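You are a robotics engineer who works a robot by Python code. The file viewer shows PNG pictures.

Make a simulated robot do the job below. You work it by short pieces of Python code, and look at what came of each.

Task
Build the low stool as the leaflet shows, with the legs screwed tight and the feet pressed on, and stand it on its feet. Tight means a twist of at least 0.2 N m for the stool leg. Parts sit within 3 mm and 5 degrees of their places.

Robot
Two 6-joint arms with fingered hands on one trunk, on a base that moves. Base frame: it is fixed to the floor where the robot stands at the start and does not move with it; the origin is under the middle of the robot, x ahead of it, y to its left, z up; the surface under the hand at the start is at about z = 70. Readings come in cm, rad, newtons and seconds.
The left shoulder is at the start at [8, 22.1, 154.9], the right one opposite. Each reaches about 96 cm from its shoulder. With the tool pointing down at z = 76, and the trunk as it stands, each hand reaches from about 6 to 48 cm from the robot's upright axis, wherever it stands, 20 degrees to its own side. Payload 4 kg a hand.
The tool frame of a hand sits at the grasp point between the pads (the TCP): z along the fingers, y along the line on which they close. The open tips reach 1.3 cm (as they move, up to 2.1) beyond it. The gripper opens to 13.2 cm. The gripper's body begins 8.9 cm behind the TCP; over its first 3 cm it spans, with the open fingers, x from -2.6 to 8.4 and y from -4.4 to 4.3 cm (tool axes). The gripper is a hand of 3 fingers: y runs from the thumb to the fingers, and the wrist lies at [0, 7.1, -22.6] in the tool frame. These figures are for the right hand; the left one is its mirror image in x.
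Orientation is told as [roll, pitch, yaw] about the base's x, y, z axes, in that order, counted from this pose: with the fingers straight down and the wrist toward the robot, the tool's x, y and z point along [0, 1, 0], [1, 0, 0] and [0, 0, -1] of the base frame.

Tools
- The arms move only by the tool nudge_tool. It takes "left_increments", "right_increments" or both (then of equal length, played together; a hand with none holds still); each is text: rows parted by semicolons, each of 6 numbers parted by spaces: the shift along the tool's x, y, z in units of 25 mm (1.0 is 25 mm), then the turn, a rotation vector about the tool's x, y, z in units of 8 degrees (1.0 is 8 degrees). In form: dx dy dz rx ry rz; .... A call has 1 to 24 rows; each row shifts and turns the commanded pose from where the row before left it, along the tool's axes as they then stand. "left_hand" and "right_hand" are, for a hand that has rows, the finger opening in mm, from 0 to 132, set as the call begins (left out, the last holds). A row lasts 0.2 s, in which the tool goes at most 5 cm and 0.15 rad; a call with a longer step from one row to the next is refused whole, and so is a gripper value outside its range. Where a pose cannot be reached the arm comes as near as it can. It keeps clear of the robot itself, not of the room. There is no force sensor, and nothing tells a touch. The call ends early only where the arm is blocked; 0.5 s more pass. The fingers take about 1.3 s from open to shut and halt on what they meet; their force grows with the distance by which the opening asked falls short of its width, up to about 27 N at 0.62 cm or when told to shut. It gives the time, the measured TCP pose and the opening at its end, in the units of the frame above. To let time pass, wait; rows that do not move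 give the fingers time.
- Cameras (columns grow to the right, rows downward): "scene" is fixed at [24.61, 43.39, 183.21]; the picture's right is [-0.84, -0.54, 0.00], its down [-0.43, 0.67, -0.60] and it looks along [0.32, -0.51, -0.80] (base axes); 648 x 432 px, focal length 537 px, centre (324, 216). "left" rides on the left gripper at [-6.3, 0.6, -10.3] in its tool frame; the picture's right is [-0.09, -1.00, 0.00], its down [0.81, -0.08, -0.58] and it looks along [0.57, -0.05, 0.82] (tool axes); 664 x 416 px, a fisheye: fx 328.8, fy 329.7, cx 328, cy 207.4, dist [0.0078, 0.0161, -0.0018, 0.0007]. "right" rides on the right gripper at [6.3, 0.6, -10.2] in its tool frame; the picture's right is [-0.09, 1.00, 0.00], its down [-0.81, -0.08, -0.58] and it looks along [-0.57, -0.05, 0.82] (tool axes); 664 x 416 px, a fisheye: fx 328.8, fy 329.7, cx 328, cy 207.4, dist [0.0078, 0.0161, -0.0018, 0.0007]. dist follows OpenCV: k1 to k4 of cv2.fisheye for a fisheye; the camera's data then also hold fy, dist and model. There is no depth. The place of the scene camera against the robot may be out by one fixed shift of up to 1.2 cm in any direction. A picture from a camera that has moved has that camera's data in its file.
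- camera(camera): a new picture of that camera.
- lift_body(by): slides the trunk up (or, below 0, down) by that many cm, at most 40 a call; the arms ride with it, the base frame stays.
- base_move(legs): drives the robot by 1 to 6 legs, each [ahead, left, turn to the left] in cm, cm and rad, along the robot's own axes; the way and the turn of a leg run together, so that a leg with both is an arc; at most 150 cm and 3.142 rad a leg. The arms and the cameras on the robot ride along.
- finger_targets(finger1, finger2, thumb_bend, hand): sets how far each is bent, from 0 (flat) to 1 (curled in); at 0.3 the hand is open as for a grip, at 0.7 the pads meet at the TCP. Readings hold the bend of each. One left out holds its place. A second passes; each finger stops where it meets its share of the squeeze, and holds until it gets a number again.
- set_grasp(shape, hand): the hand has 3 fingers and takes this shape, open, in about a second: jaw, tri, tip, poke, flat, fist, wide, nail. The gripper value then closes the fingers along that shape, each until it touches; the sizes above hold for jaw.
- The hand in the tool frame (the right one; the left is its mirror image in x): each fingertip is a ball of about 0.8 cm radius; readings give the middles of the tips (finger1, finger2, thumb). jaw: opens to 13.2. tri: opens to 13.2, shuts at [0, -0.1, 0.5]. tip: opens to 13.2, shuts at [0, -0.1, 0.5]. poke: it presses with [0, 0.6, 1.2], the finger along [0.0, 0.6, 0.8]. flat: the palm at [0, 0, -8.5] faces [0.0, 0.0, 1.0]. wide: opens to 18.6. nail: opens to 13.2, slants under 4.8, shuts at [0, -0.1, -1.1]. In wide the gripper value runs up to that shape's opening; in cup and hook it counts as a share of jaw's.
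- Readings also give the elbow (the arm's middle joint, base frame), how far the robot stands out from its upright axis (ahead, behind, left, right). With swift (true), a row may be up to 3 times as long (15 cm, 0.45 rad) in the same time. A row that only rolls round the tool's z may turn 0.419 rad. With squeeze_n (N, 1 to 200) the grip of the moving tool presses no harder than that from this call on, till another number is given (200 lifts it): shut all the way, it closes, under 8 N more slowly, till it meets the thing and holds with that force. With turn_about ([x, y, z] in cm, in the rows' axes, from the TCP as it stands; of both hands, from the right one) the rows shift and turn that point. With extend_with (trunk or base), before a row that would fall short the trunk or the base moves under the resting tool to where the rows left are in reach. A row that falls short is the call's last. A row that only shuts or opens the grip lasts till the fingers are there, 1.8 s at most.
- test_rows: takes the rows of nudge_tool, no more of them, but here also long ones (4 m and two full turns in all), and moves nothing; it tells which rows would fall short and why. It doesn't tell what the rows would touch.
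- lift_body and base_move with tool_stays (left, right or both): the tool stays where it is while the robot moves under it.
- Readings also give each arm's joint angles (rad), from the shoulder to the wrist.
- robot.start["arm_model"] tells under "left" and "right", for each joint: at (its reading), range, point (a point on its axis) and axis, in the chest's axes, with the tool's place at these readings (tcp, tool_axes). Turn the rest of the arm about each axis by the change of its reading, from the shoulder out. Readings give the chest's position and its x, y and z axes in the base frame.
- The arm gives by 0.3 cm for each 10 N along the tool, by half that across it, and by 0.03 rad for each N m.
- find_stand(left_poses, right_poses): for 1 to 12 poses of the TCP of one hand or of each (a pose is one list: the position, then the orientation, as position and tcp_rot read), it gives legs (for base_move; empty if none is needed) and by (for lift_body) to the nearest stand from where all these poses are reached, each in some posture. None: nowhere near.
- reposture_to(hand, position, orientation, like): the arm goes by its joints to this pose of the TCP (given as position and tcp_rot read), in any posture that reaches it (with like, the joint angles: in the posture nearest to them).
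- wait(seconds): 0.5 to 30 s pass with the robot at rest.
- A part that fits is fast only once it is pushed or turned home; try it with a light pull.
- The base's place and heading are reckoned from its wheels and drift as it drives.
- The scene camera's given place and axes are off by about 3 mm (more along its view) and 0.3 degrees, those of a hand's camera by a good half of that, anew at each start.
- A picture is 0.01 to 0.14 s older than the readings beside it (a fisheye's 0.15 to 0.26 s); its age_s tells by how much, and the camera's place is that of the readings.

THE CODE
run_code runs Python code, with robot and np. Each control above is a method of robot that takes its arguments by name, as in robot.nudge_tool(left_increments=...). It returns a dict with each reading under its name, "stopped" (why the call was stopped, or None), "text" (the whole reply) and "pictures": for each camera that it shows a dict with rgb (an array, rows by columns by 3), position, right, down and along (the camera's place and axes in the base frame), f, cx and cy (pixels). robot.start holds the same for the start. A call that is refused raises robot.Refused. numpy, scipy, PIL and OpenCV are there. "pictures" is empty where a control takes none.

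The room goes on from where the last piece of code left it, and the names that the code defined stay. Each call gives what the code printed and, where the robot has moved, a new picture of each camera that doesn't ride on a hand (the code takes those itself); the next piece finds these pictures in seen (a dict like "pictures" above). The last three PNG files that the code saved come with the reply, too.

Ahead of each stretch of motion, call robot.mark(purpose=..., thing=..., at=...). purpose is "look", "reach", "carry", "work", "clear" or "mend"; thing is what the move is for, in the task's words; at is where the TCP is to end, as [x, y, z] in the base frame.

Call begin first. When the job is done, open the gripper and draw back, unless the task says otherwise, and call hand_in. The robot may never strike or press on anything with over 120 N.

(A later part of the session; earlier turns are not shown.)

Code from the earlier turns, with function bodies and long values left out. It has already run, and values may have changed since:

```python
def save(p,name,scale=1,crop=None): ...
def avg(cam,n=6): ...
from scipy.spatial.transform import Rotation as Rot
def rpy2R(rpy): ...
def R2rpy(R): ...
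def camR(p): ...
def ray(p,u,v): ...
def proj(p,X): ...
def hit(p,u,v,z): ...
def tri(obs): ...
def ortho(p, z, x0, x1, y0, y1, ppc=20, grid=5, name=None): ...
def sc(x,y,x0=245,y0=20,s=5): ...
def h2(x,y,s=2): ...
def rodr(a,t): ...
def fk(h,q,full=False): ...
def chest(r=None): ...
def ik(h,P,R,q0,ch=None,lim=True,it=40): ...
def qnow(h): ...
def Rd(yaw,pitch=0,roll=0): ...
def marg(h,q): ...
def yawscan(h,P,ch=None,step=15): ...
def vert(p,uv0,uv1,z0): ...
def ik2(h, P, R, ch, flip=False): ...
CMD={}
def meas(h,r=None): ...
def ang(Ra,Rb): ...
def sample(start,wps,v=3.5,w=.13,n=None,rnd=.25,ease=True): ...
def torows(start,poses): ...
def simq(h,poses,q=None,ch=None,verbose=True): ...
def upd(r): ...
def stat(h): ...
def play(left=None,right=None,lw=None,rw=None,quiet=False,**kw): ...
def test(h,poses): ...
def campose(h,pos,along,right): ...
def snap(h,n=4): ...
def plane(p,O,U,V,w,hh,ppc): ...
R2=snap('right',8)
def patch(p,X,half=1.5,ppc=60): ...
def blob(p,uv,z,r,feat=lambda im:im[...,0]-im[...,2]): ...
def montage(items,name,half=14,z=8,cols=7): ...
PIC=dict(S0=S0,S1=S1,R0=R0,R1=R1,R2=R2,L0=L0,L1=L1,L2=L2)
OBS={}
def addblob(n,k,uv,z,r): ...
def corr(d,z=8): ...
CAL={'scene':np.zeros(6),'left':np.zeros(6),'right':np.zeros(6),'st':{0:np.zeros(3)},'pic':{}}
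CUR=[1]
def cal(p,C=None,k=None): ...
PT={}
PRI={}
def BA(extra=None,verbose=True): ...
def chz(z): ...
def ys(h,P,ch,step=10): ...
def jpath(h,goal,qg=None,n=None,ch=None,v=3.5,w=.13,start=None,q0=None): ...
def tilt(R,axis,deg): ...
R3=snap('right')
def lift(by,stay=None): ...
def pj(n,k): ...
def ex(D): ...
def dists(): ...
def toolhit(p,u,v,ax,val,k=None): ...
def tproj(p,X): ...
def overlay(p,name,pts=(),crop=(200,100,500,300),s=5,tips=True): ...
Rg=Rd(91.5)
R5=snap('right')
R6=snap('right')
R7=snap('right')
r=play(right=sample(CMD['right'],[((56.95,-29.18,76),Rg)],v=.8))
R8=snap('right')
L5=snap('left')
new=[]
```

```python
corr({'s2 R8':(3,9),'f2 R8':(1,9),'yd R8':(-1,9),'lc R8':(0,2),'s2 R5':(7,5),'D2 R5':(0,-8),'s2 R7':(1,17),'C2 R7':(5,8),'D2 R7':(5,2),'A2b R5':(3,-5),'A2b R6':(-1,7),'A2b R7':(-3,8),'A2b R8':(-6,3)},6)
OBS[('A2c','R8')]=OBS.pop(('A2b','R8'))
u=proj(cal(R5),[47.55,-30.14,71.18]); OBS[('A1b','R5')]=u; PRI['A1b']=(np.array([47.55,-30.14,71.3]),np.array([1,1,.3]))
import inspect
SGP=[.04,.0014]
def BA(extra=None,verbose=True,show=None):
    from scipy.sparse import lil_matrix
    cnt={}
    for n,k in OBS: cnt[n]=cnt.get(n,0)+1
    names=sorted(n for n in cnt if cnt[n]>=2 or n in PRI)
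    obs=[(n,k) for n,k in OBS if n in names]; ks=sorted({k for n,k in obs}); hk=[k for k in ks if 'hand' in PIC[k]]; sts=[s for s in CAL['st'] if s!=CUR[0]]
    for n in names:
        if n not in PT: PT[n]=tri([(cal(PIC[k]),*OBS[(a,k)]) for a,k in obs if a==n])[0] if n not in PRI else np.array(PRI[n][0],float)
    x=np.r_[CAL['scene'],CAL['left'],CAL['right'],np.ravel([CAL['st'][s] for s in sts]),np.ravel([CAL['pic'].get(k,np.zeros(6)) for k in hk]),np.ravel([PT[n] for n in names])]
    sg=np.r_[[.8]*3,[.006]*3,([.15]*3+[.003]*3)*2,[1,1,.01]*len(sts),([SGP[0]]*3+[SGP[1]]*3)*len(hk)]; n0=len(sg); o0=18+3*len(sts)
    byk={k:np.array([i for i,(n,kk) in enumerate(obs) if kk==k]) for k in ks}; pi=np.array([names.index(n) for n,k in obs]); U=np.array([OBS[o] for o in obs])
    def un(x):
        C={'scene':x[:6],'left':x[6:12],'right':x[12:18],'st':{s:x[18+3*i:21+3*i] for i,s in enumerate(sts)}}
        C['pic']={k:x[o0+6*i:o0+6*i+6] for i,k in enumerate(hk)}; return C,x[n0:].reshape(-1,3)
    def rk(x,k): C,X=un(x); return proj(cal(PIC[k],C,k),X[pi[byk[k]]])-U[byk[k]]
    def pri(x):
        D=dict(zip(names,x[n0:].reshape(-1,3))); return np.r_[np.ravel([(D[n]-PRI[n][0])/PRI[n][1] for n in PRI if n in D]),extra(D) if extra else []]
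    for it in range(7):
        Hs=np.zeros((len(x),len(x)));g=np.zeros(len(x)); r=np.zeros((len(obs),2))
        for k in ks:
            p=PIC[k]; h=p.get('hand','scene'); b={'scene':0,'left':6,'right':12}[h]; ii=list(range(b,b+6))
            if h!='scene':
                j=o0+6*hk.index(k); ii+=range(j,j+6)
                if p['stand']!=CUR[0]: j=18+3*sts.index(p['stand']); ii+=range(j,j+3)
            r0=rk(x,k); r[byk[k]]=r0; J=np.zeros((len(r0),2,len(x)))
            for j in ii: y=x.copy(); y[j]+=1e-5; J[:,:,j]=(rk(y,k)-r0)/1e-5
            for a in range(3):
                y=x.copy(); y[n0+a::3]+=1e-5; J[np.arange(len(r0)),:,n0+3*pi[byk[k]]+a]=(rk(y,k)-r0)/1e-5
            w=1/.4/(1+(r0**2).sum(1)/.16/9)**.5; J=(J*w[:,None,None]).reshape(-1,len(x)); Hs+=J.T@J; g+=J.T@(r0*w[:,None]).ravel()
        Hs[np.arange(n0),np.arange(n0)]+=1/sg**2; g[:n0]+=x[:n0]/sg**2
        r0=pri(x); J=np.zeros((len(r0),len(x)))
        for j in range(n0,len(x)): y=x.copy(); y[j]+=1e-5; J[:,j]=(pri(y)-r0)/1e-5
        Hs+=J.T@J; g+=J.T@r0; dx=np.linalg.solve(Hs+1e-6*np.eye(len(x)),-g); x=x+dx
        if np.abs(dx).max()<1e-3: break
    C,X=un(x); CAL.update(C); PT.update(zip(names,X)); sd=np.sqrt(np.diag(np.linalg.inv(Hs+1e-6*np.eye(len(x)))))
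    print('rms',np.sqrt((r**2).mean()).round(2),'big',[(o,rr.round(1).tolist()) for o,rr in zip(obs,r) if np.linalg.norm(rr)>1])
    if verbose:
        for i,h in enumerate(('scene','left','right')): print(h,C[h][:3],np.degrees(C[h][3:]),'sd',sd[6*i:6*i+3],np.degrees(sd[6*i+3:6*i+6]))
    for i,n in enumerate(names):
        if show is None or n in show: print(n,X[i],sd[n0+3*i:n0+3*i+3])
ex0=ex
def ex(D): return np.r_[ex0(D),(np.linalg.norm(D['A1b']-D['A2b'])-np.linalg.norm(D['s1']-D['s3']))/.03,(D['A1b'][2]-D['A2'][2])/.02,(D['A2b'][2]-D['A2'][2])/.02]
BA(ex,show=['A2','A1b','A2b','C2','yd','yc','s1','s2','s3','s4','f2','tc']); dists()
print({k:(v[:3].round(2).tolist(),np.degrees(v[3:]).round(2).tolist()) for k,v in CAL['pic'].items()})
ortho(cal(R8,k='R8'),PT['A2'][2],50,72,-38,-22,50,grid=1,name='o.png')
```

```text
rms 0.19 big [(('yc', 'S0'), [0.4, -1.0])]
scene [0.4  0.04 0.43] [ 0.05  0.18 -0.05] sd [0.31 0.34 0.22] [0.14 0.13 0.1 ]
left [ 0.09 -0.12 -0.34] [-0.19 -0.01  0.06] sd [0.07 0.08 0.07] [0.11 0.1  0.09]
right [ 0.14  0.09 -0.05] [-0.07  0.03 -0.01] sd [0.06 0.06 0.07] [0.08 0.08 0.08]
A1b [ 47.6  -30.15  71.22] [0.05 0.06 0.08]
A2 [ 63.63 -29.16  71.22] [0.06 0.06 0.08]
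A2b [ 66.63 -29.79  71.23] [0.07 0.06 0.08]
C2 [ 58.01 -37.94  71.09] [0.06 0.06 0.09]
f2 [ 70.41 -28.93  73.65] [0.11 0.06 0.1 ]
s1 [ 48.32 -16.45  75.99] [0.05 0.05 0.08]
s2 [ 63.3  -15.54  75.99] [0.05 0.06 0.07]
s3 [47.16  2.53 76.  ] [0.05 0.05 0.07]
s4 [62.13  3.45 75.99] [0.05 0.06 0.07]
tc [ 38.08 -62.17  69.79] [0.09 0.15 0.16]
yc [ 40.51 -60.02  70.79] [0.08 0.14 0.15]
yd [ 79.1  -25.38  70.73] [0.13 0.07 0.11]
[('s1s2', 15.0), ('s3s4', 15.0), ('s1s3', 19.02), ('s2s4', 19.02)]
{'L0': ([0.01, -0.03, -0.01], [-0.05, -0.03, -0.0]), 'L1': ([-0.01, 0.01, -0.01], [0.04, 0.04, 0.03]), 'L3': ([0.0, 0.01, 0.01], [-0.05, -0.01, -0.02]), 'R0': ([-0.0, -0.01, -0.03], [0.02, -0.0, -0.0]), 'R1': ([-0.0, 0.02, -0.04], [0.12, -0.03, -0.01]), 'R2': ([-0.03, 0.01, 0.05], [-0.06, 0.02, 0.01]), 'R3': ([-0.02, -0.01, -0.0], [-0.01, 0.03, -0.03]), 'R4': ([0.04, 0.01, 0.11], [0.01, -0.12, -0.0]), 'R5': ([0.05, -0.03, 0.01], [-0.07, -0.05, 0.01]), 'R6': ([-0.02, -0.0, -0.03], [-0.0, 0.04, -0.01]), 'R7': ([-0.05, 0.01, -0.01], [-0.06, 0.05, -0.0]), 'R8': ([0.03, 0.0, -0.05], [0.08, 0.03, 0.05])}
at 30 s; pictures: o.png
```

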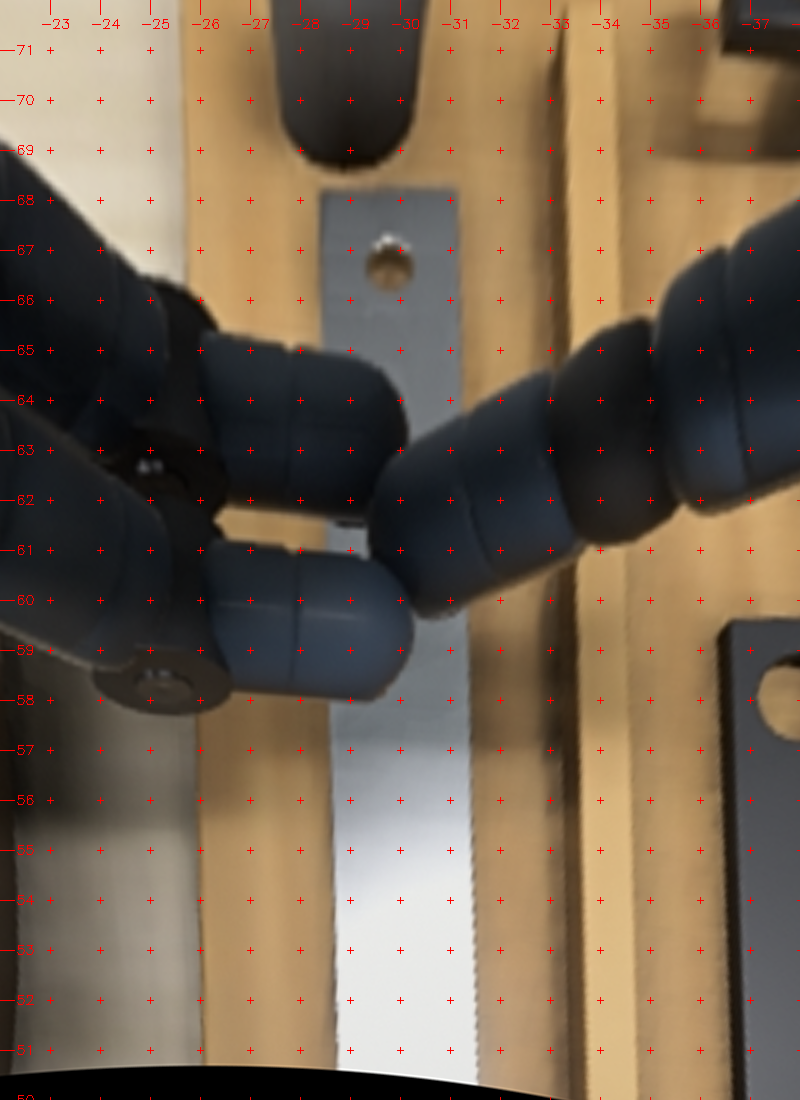

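```python
def rebase(h,g=1.,rot=True):
    p,R=meas(h); P,Q=CMD[h]
    CMD[h]=(P+g*(p-P),Rot.from_rotvec(g*Rot.from_matrix(R@Q.T).as_rotvec()).as_matrix()@Q if rot else Q)
CMD['right']=(CMD['right'][0]+[.13,0,.14],Rot.from_rotvec(np.radians([0,-.18,-.22])).as_matrix()@CMD['right'][1])
Rg=Rd(91.1)
robot.mark(purpose='mend',thing='first steel bar, gripped anew',at=[57.1,-29.15,70.3])
pr=sample(CMD['right'],[((57.1,-29.6,73),Rg),((57.1,-29.6,71.0),Rg)],v=.8)+[(np.array(p),Rg) for p in [(57.1,-29.55,70.8),(57.1,-29.4,70.65),(57.1,-29.25,70.5),(57.1,-29.1,70.35),(57.1,-29.1,70.2)]]
r=play(right=pr,rw=37,squeeze_n=30); print(r['right_fingertips'],r['right_bend'])
R9=snap('right'); overlay(R9,'r.png',crop=(230,130,430,270),s=6); ortho(cal(R9),71.22,49,70,-38,-22,40,grid=1,name='o.png')
```

```text
right t=33.4 [ 57.02 -29.16  70.45] [-0.11  0.57 91.16] w 3.87 | meas-cmd [-0.08 -0.06  0.25] [-0.57 -0.13  0.06] chest [19.96, -24.32, 142.06]
[[1.13, 2.54, -1.08], [-1.24, 2.57, -1.14], [0.02, -2.8, -1.29]] [0.64, 0.63, 0.48]
at 33 s; pictures: scene, r.png, o.png
```

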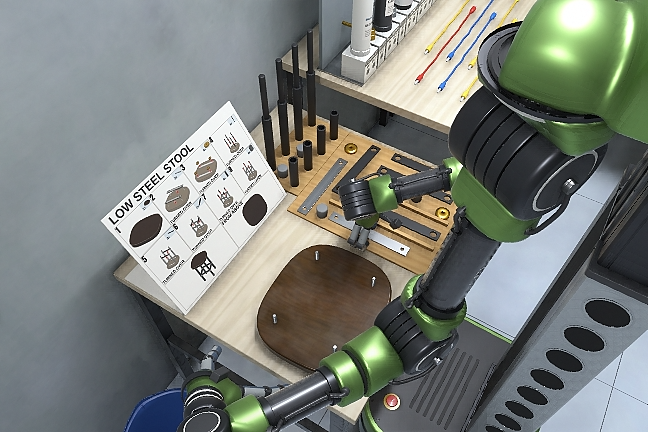

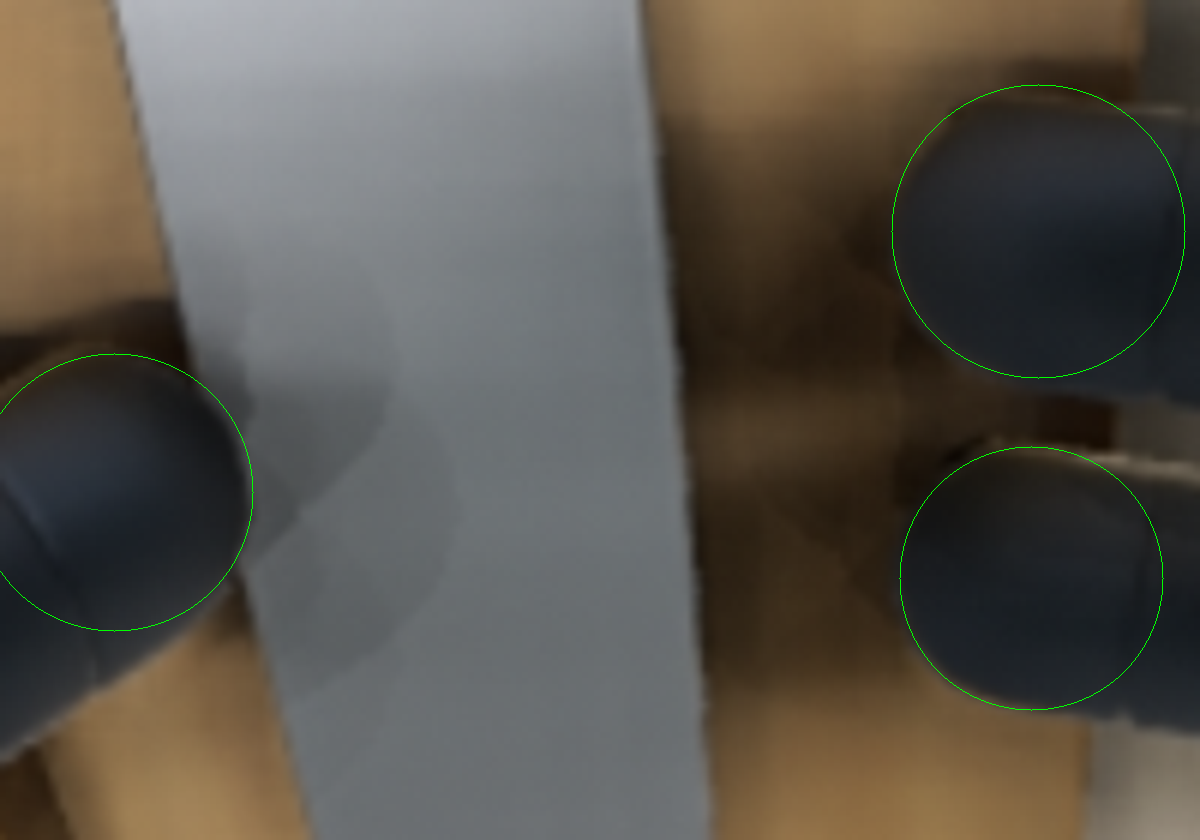

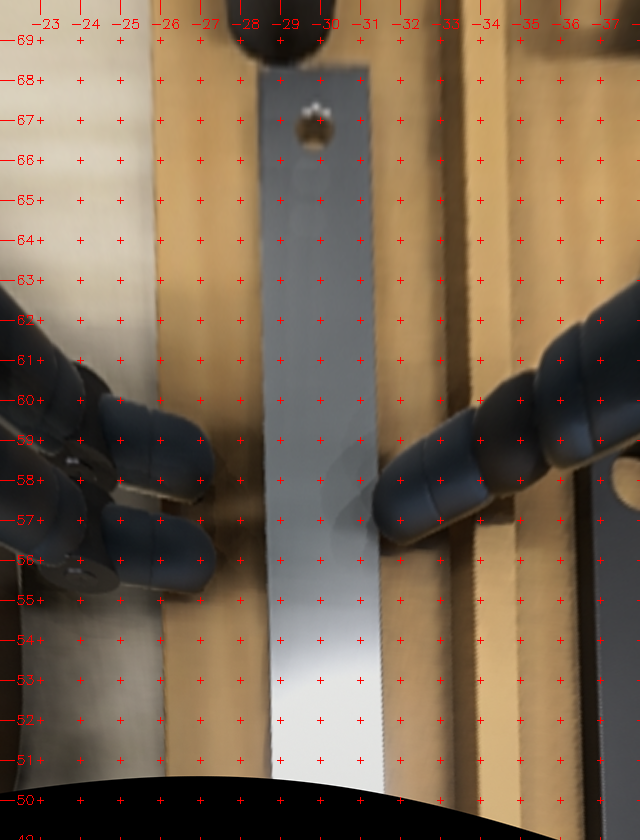

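```python
r=play(right=[CMD['right']],rw=0,squeeze_n=6); print(r['right_fingertips'],r['right_bend'])
R10=snap('right'); overlay(R10,'r.png',crop=(230,130,430,270),s=6)
```

```text
right t=34.3 [ 57.02 -29.15  70.4 ] [-0.11  0.46 91.27] w 2.95 | meas-cmd [-0.08 -0.05  0.2 ] [-0.46 -0.12  0.17] chest [19.98, -24.3, 142.05]
[[1.19, 1.55, -1.11], [-1.3, 1.67, -1.09], [0.02, -2.8, -1.29]] [0.71, 0.71, 0.48]
at 34 s; pictures: scene, r.png
```

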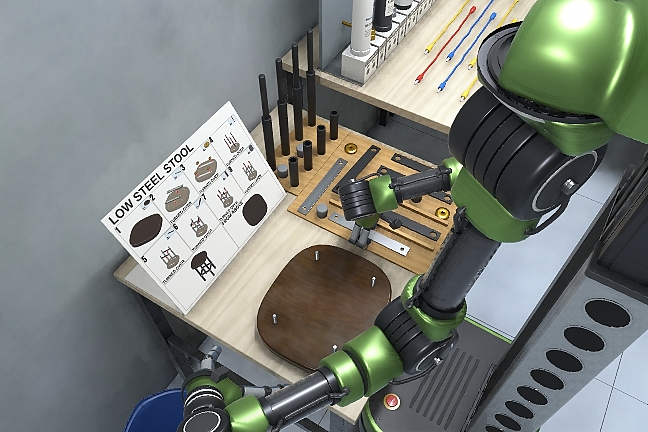

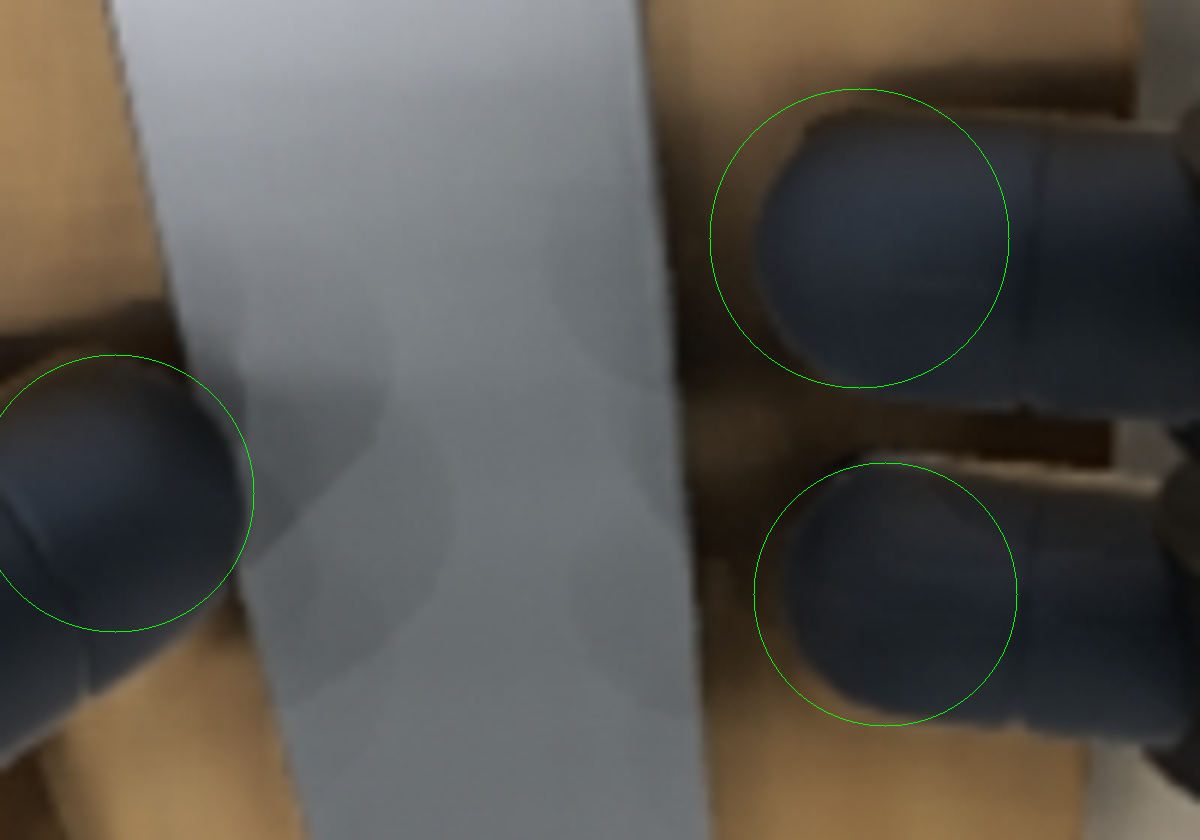

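```python
r=robot.camera(camera='right'); print({k:r[k] for k in r if k.startswith('right_') or k=='clock'})
R10=snap('right'); overlay(R10,'r.png',crop=(230,130,430,270),s=6)
```

```text
{}
at 34 s; pictures: r.png
```

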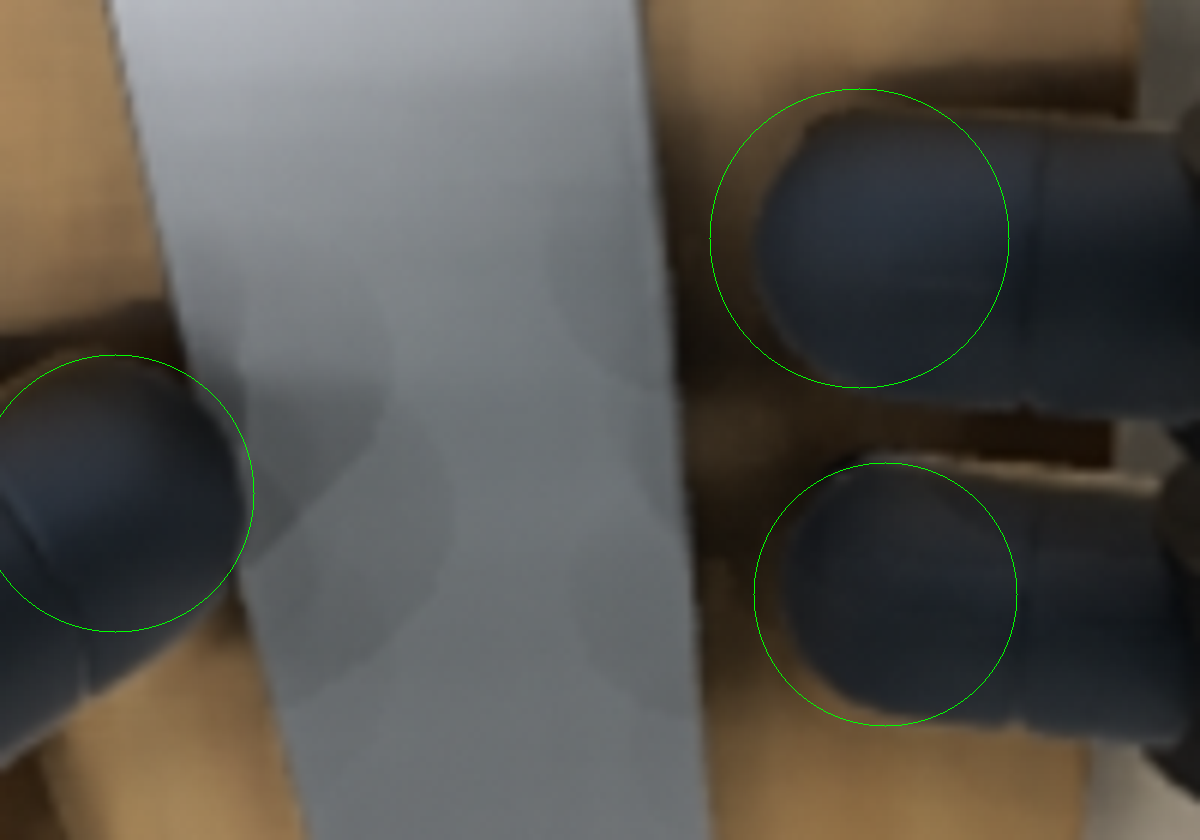

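```python
P=CMD['right'][0]+[0,0,.06]
r=play(right=[(P,Rg)]*4,rw=0,squeeze_n=11); print(r['right_fingertips'],r['right_bend'])
R10=snap('right'); overlay(R10,'r.png',crop=(230,130,430,270),s=6)
```

```text
right t=35.2 [ 56.99 -29.16  70.48] [-0.11  0.46 91.33] w 2.54 | meas-cmd [-0.11 -0.06  0.22] [-0.46 -0.12  0.23] chest [19.99, -24.31, 142.05]
[[1.21, 1.15, -1.05], [-1.21, 1.22, -1.2], [-0.02, -2.84, -1.43]] [0.73, 0.73, 0.48]
at 35 s; pictures: scene, r.png
```

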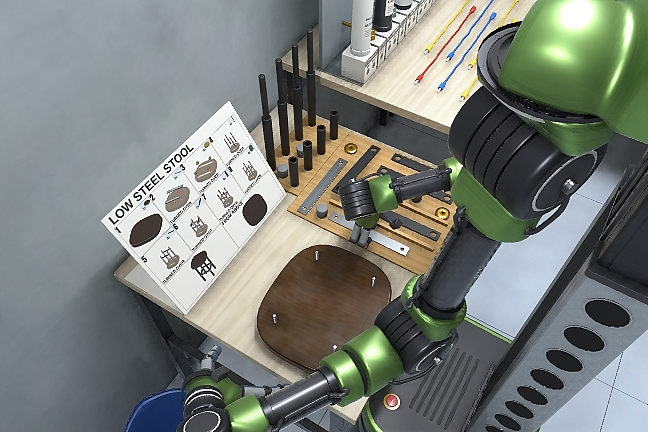

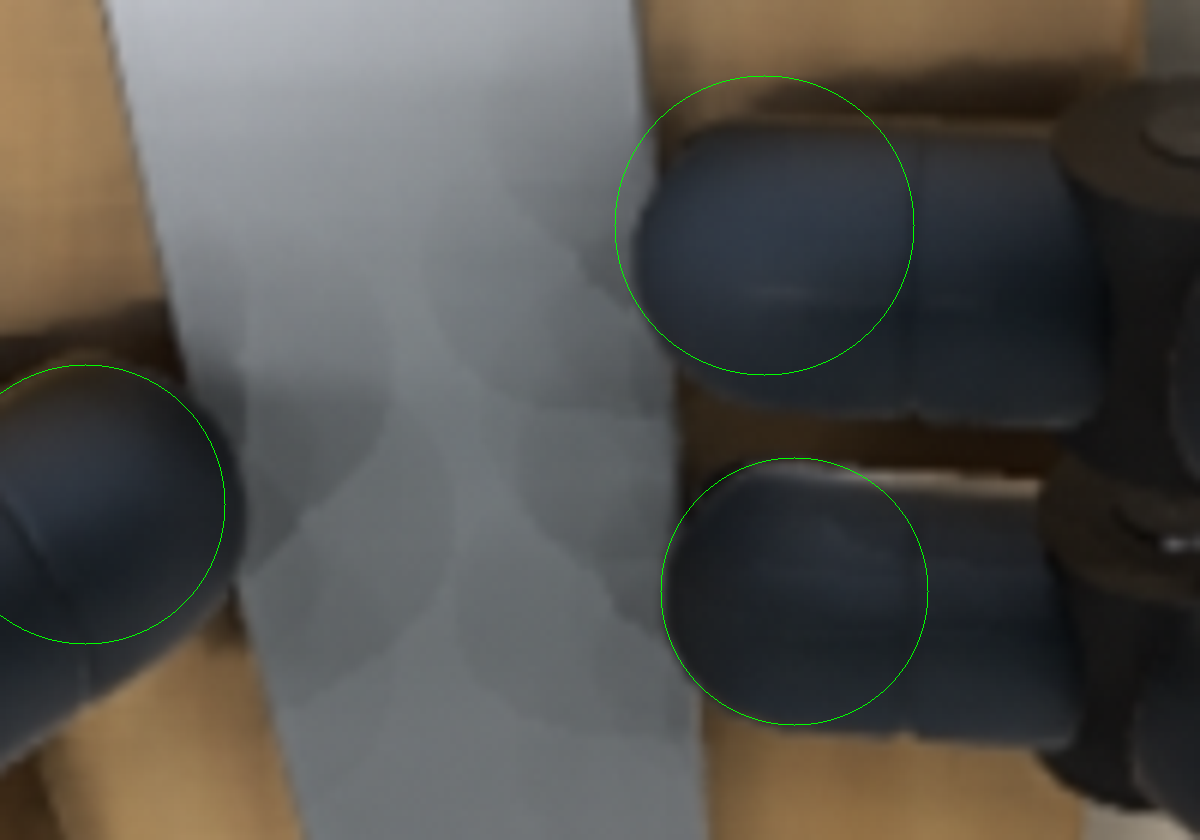

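```python
PIC['R10']=R10
robot.mark(purpose='carry',thing='first steel bar',at=[57.1,-29.1,73])
r=play(right=[(np.array([57.1,-29.1,z]),Rg) for z in (70.6,71.1,71.8,72.5,72.9,73,73)]); print(r['right_fingertips'],r['right_bend'])
R11=snap('right'); save(R11,'r.png',2); L5=snap('left'); save(L5,'l.png',6,(230,130,420,250))
```

```text
right t=37.3 [ 57.   -29.14  72.94] [ 0.06 -0.06 91.39] w 0.0 | meas-cmd [-0.1  -0.04 -0.06] [0.06 0.06 0.29] chest [20.09, -24.28, 142.13]
[[1.2, 0.36, -1.11], [-1.18, 0.37, -1.08], [-0.04, -1.04, -1.25]] [0.76, 0.76, 0.57]
at 37 s; pictures: scene, r.png, l.png
```

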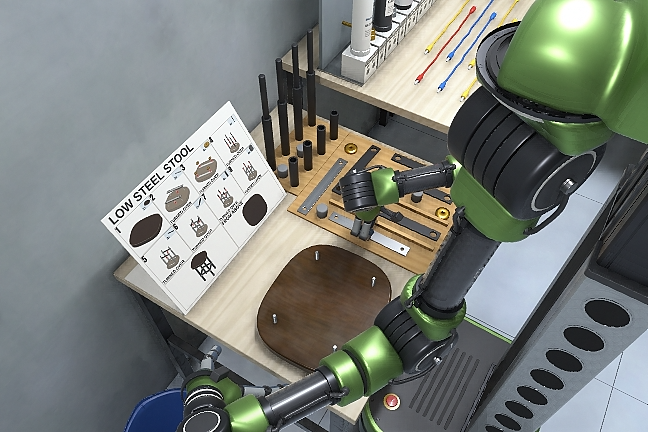

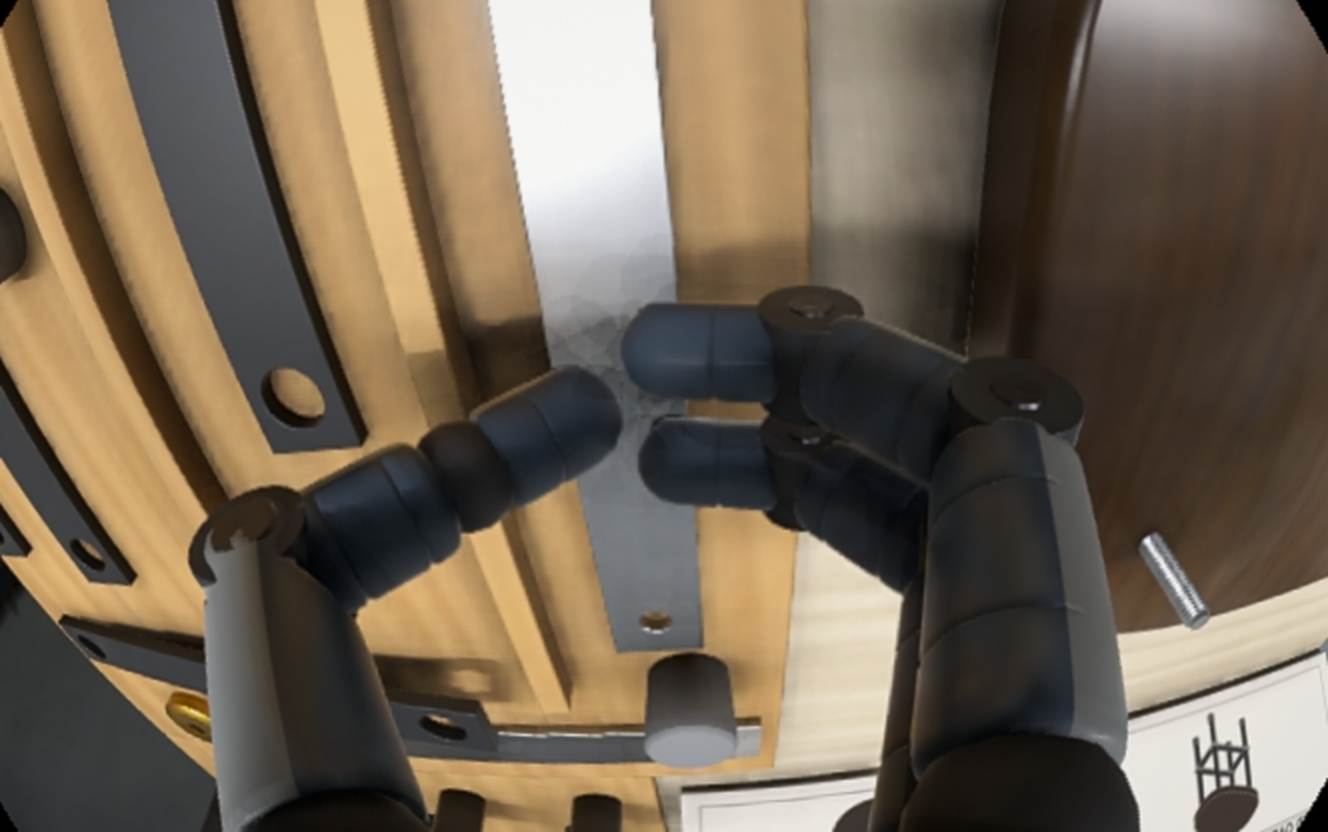

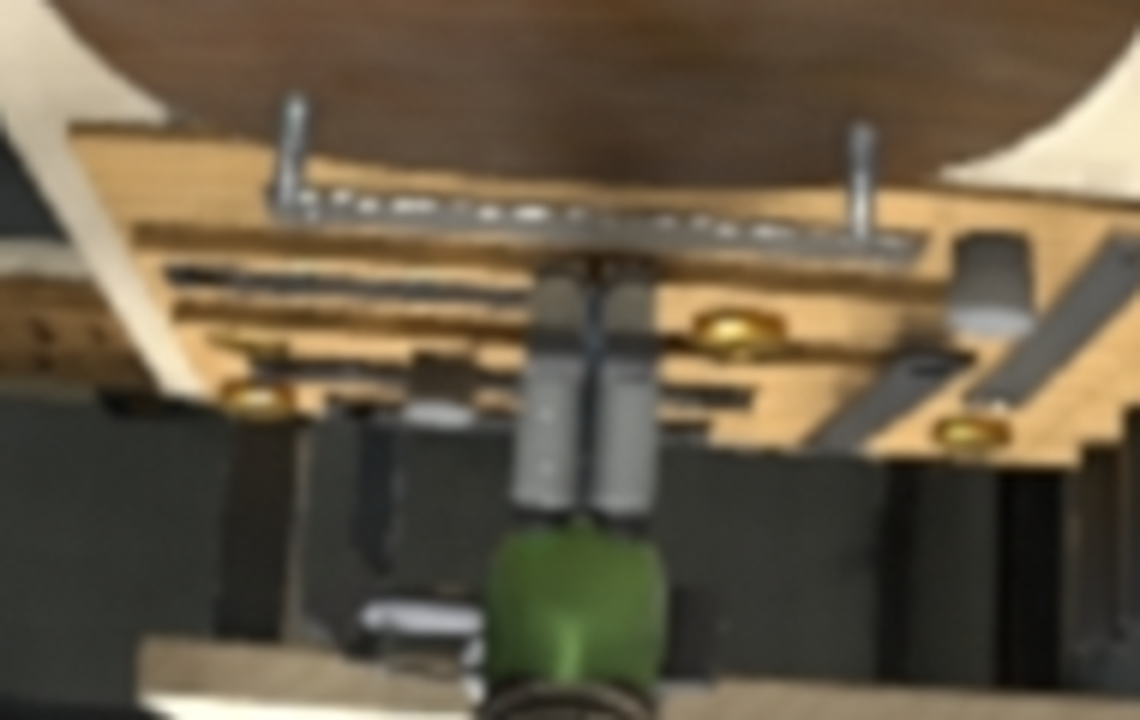

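```python
R11=snap('right',16)
def enh(p,g=.55): q=dict(p); q['rgb']=(255*(p['rgb']/255.)**g).astype(np.uint8); return q
overlay(enh(R11),'r.png',crop=(200,135,420,275),s=7)
overlay(enh(R3),'r0.png',crop=(150,135,500,305),s=4)
for u,x in [((575,415),0),((462,475),0),((670,348),1.2),((810,350),1.2)]: print(toolhit(R11,*h2(*u),0,x))
print(toolhit(R5,*h2(1140,425),0,2.2),toolhit(R5,*h2(945,312),0,2.05),toolhit(R11,*h2(810,305),0,2.05))
```

```text
[ 0.   -1.37 -1.28]
[ 0.   -3.05 -2.69]
[ 1.2   0.33 -1.4 ]
[ 1.2   2.45 -1.78]
[ 2.2   6.05 -5.21] [ 2.05  4.71 -1.97] [ 2.05  2.39 -1.96]
at 37 s; pictures: r.png, r0.png
```

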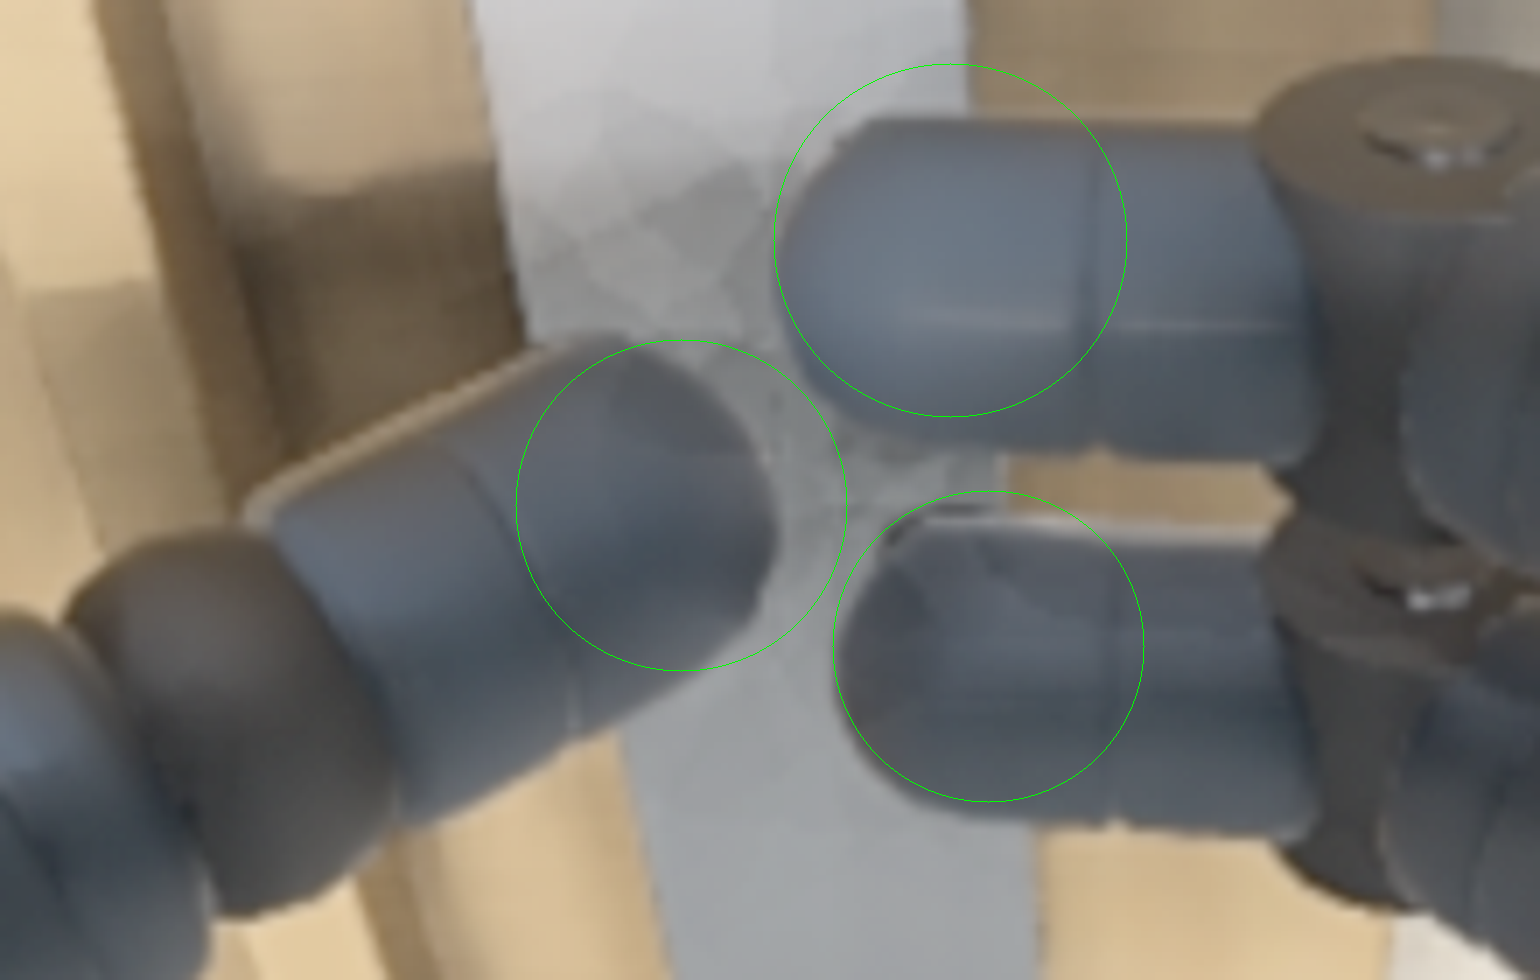

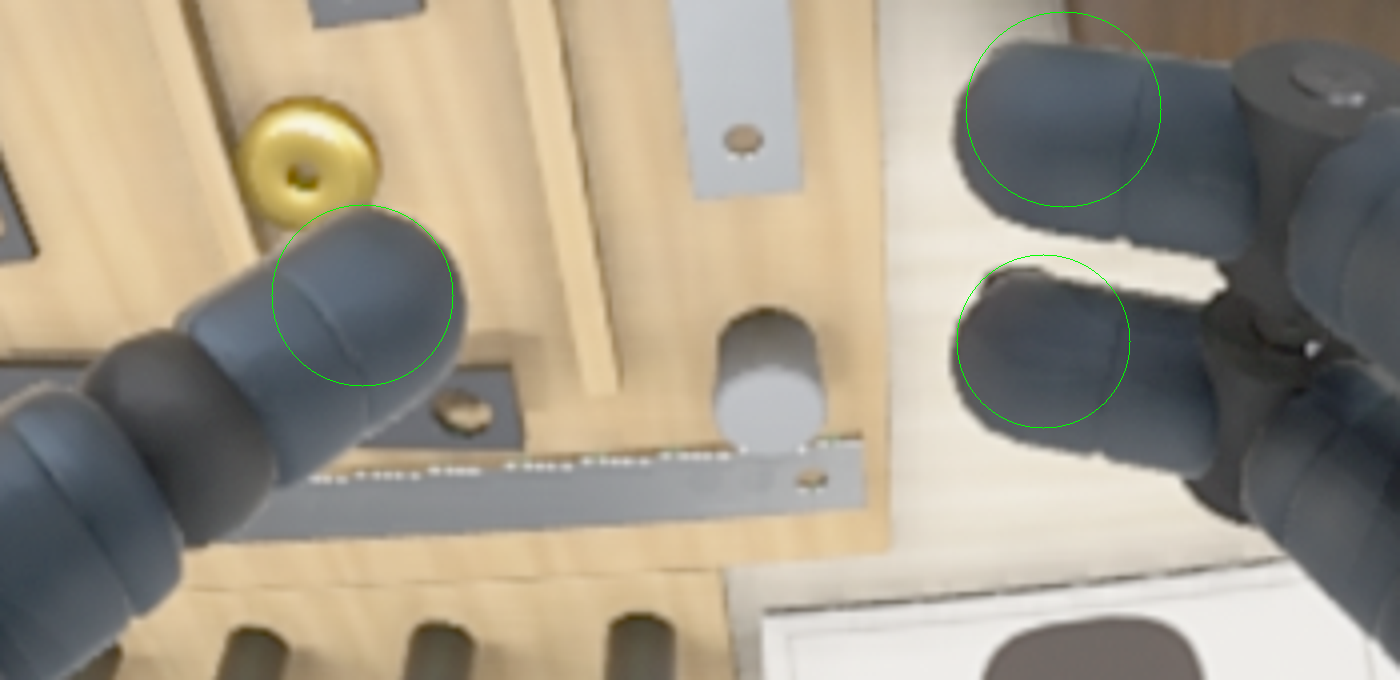

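```python
robot.mark(purpose='mend',thing='first steel bar, gripped anew with the jaw',at=[57.1,-29.6,76.5])
r=play(right=sample(CMD['right'],[((57.1,-29.6,76.5),Rg)],v=2))
r=upd(robot.set_grasp(shape='jaw',hand='right'))
r=play(right=sample(CMD['right'],[((57.1,-29.7,74.2),Rg)],n=7)+[(np.array((57.1,-29.7,74.2)),Rg)]*2,rw=36,squeeze_n=30); print(r['right_fingertips'],r['right_bend'])
R12=snap('right'); overlay(enh(R12),'r.png',crop=(150,100,500,305),s=4); ortho(cal(R12),71.22,49,70,-38,-22,40,grid=1,name='o.png')
```

```text
right t=38.4 [ 57.09 -29.63  76.34] [-0.06 -0.06 91.39] w 0.0 | meas-cmd [-0.01 -0.03 -0.16] [ 0.06 -0.06  0.29] chest [20.1, -24.28, 142.13]
right t=41.6 [ 57.01 -29.82  74.04] [ 0.06 -0.06 91.39] w 3.54 | meas-cmd [-0.09 -0.12 -0.16] [0.06 0.06 0.29] chest [20.1, -24.28, 142.13]
[[1.29, 2.5, 0.43], [-1.2, 2.47, 0.49], [0.0, -2.72, 0.33]] [0.6, 0.6, 0.6]
at 42 s; pictures: scene, r.png, o.png
```

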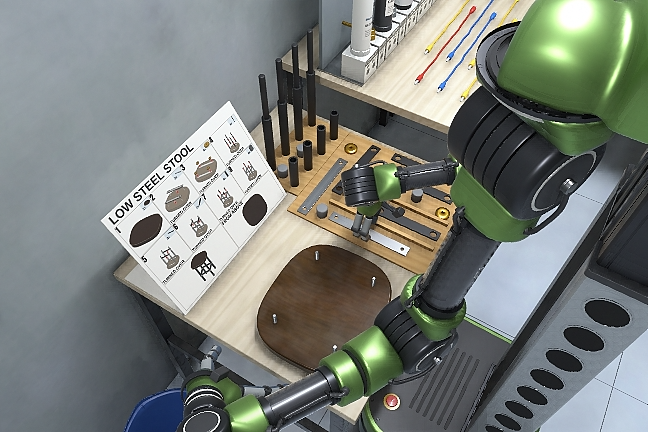

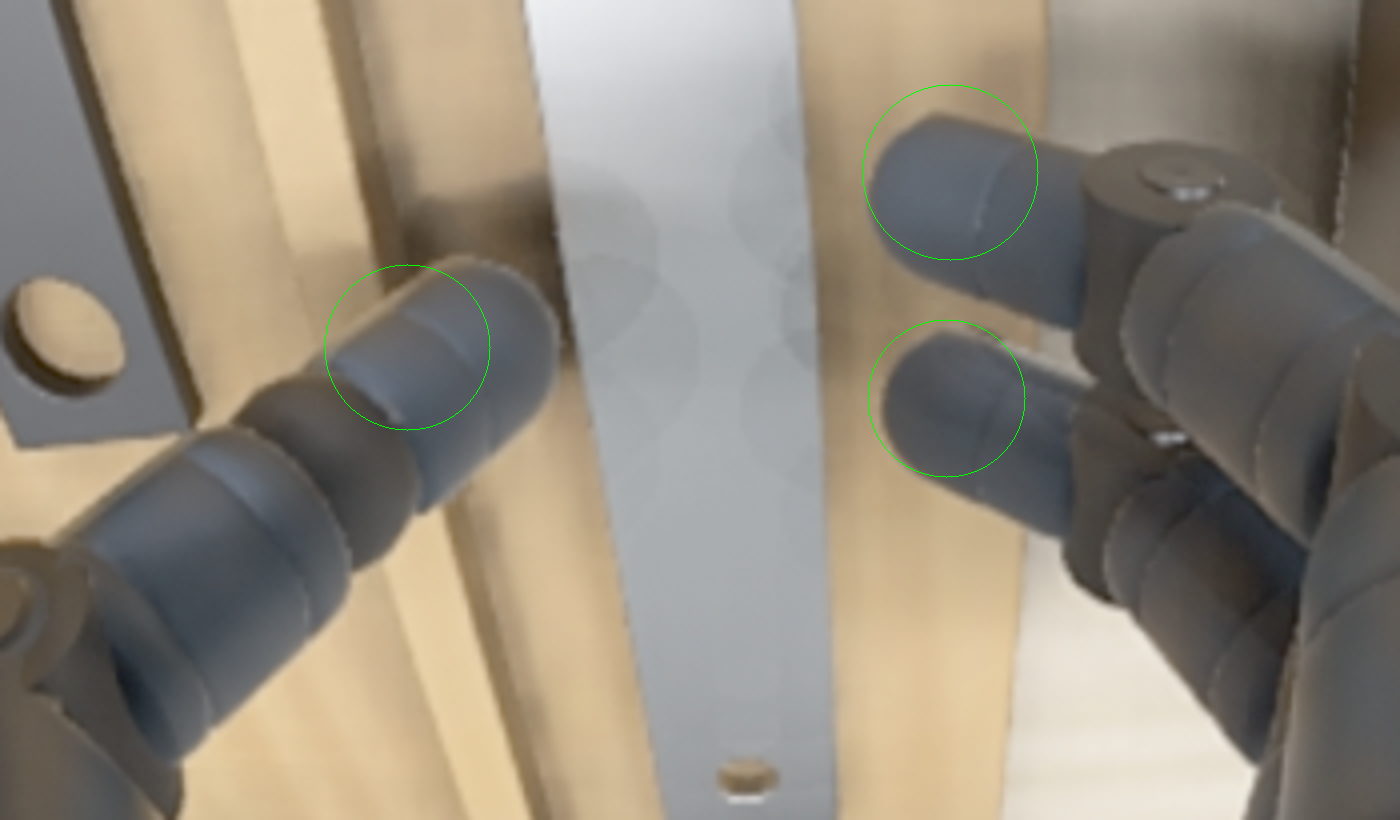

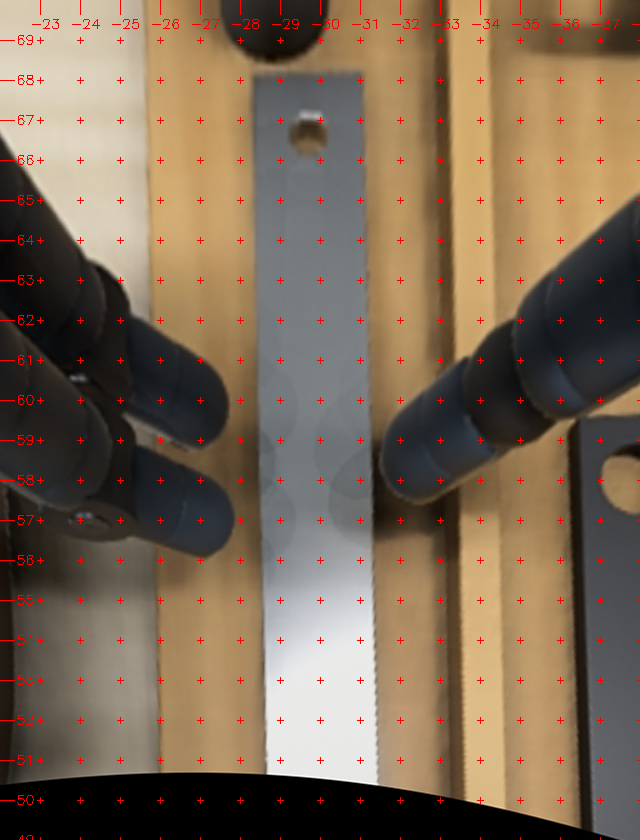

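```python
overlay(enh(R2),'r0.png',crop=(80,90,600,330),s=2)
r=upd(robot.wait(seconds=.5)); stat('right'); print(r['right_fingertips'],r['right_bend'])
R13=snap('right'); overlay(enh(R13),'r.png',crop=(150,100,500,305),s=4)
```

```text
right t=42.1 [ 57.01 -29.82  74.04] [-0.06 -0.06 91.39] w 3.57 | meas-cmd [-0.09 -0.12 -0.16] [ 0.06 -0.06  0.29] chest [20.09, -24.28, 142.13]
[[1.21, 2.6, 0.38], [-1.14, 2.6, 0.5], [0.0, -2.72, 0.33]] [0.59, 0.59, 0.59]
at 42 s; pictures: scene, r0.png, r.png
```

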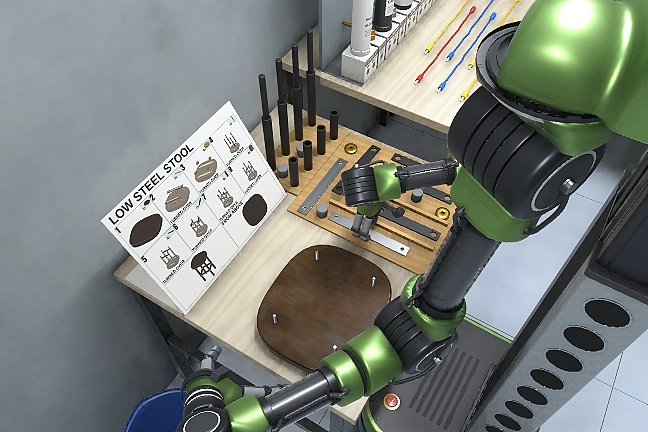

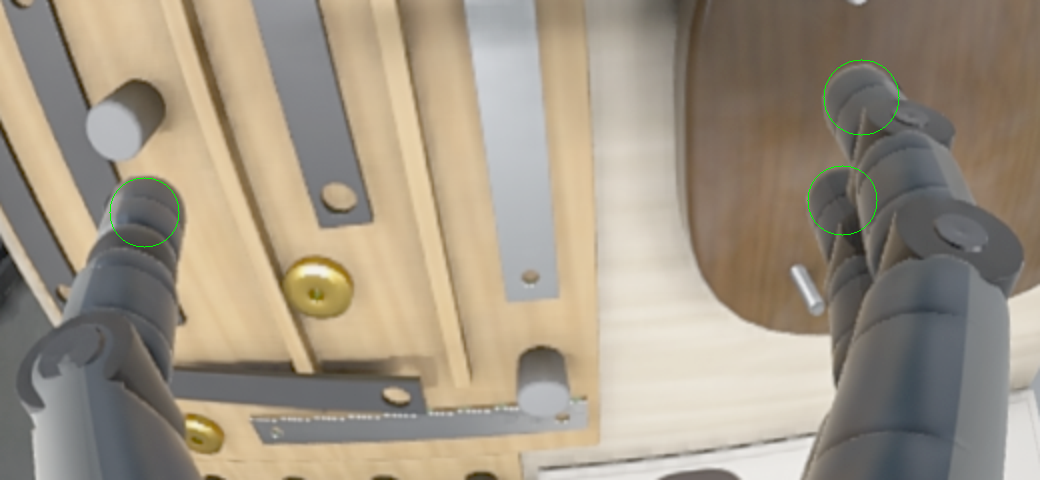

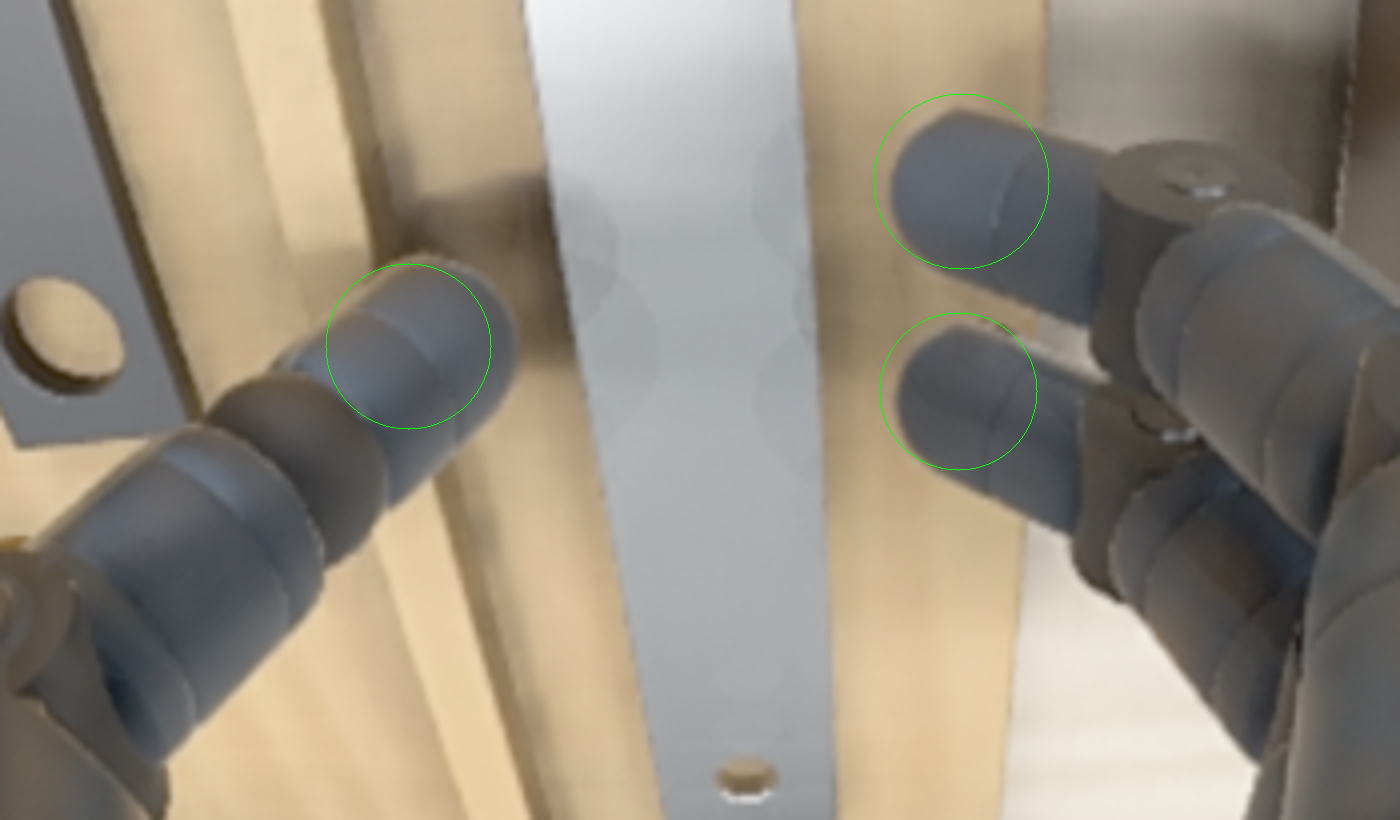

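```python
rebase('right')
Rg2=Rot.from_euler('x',2.5,degrees=True).as_matrix()@Rd(91.1)
robot.mark(purpose='mend',thing='first steel bar, gripped anew with the jaw',at=[57.1,-29.1,72])
pr=[(np.array(p),Rg2) for p in [(57.1,-29.6,73.6),(57.1,-29.55,73),(57.1,-29.52,72.5),(57.1,-29.45,72.3),(57.1,-29.15,72.25),(57.1,-28.85,72.25),(57.1,-28.8,72.25),(57.1,-29.0,72.2),(57.1,-29.05,71.95),(57.1,-29.05,71.8),(57.1,-29.05,71.8)]]
r=play(right=pr); print(r['right_fingertips'],r['right_bend'])
r=play(right=[CMD['right']]*6,rw=0,squeeze_n=22); print(r['right_fingertips'],r['right_bend'])
R14=snap('right'); overlay(enh(R14),'r.png',crop=(200,100,450,280),s=5); ortho(cal(R14),71.22,49,70,-38,-22,40,grid=1,name='o.png')
```

```text
right t=44.8 [ 57.2  -28.97  72.37] [-0.17 -2.06 91.04] w 3.57 | meas-cmd [0.1  0.08 0.57] [-0.43 -0.13 -0.06] chest [20.04, -24.28, 142.13]
[[1.21, 2.6, 0.38], [-1.14, 2.6, 0.5], [0.0, -2.52, 0.44]] [0.59, 0.59, 0.59]
right t=47.2 [ 57.19 -28.93  72.37] [-0.11 -2.23 90.93] w 2.15 | meas-cmd [0.09 0.12 0.57] [-0.26 -0.07 -0.18] chest [20.04, -24.27, 142.13]
[[1.13, 1.01, 0.47], [-1.19, 1.13, 0.53], [-0.06, -2.58, 0.42]] [0.69, 0.69, 0.6]
at 47 s; pictures: scene, r.png, o.png
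```

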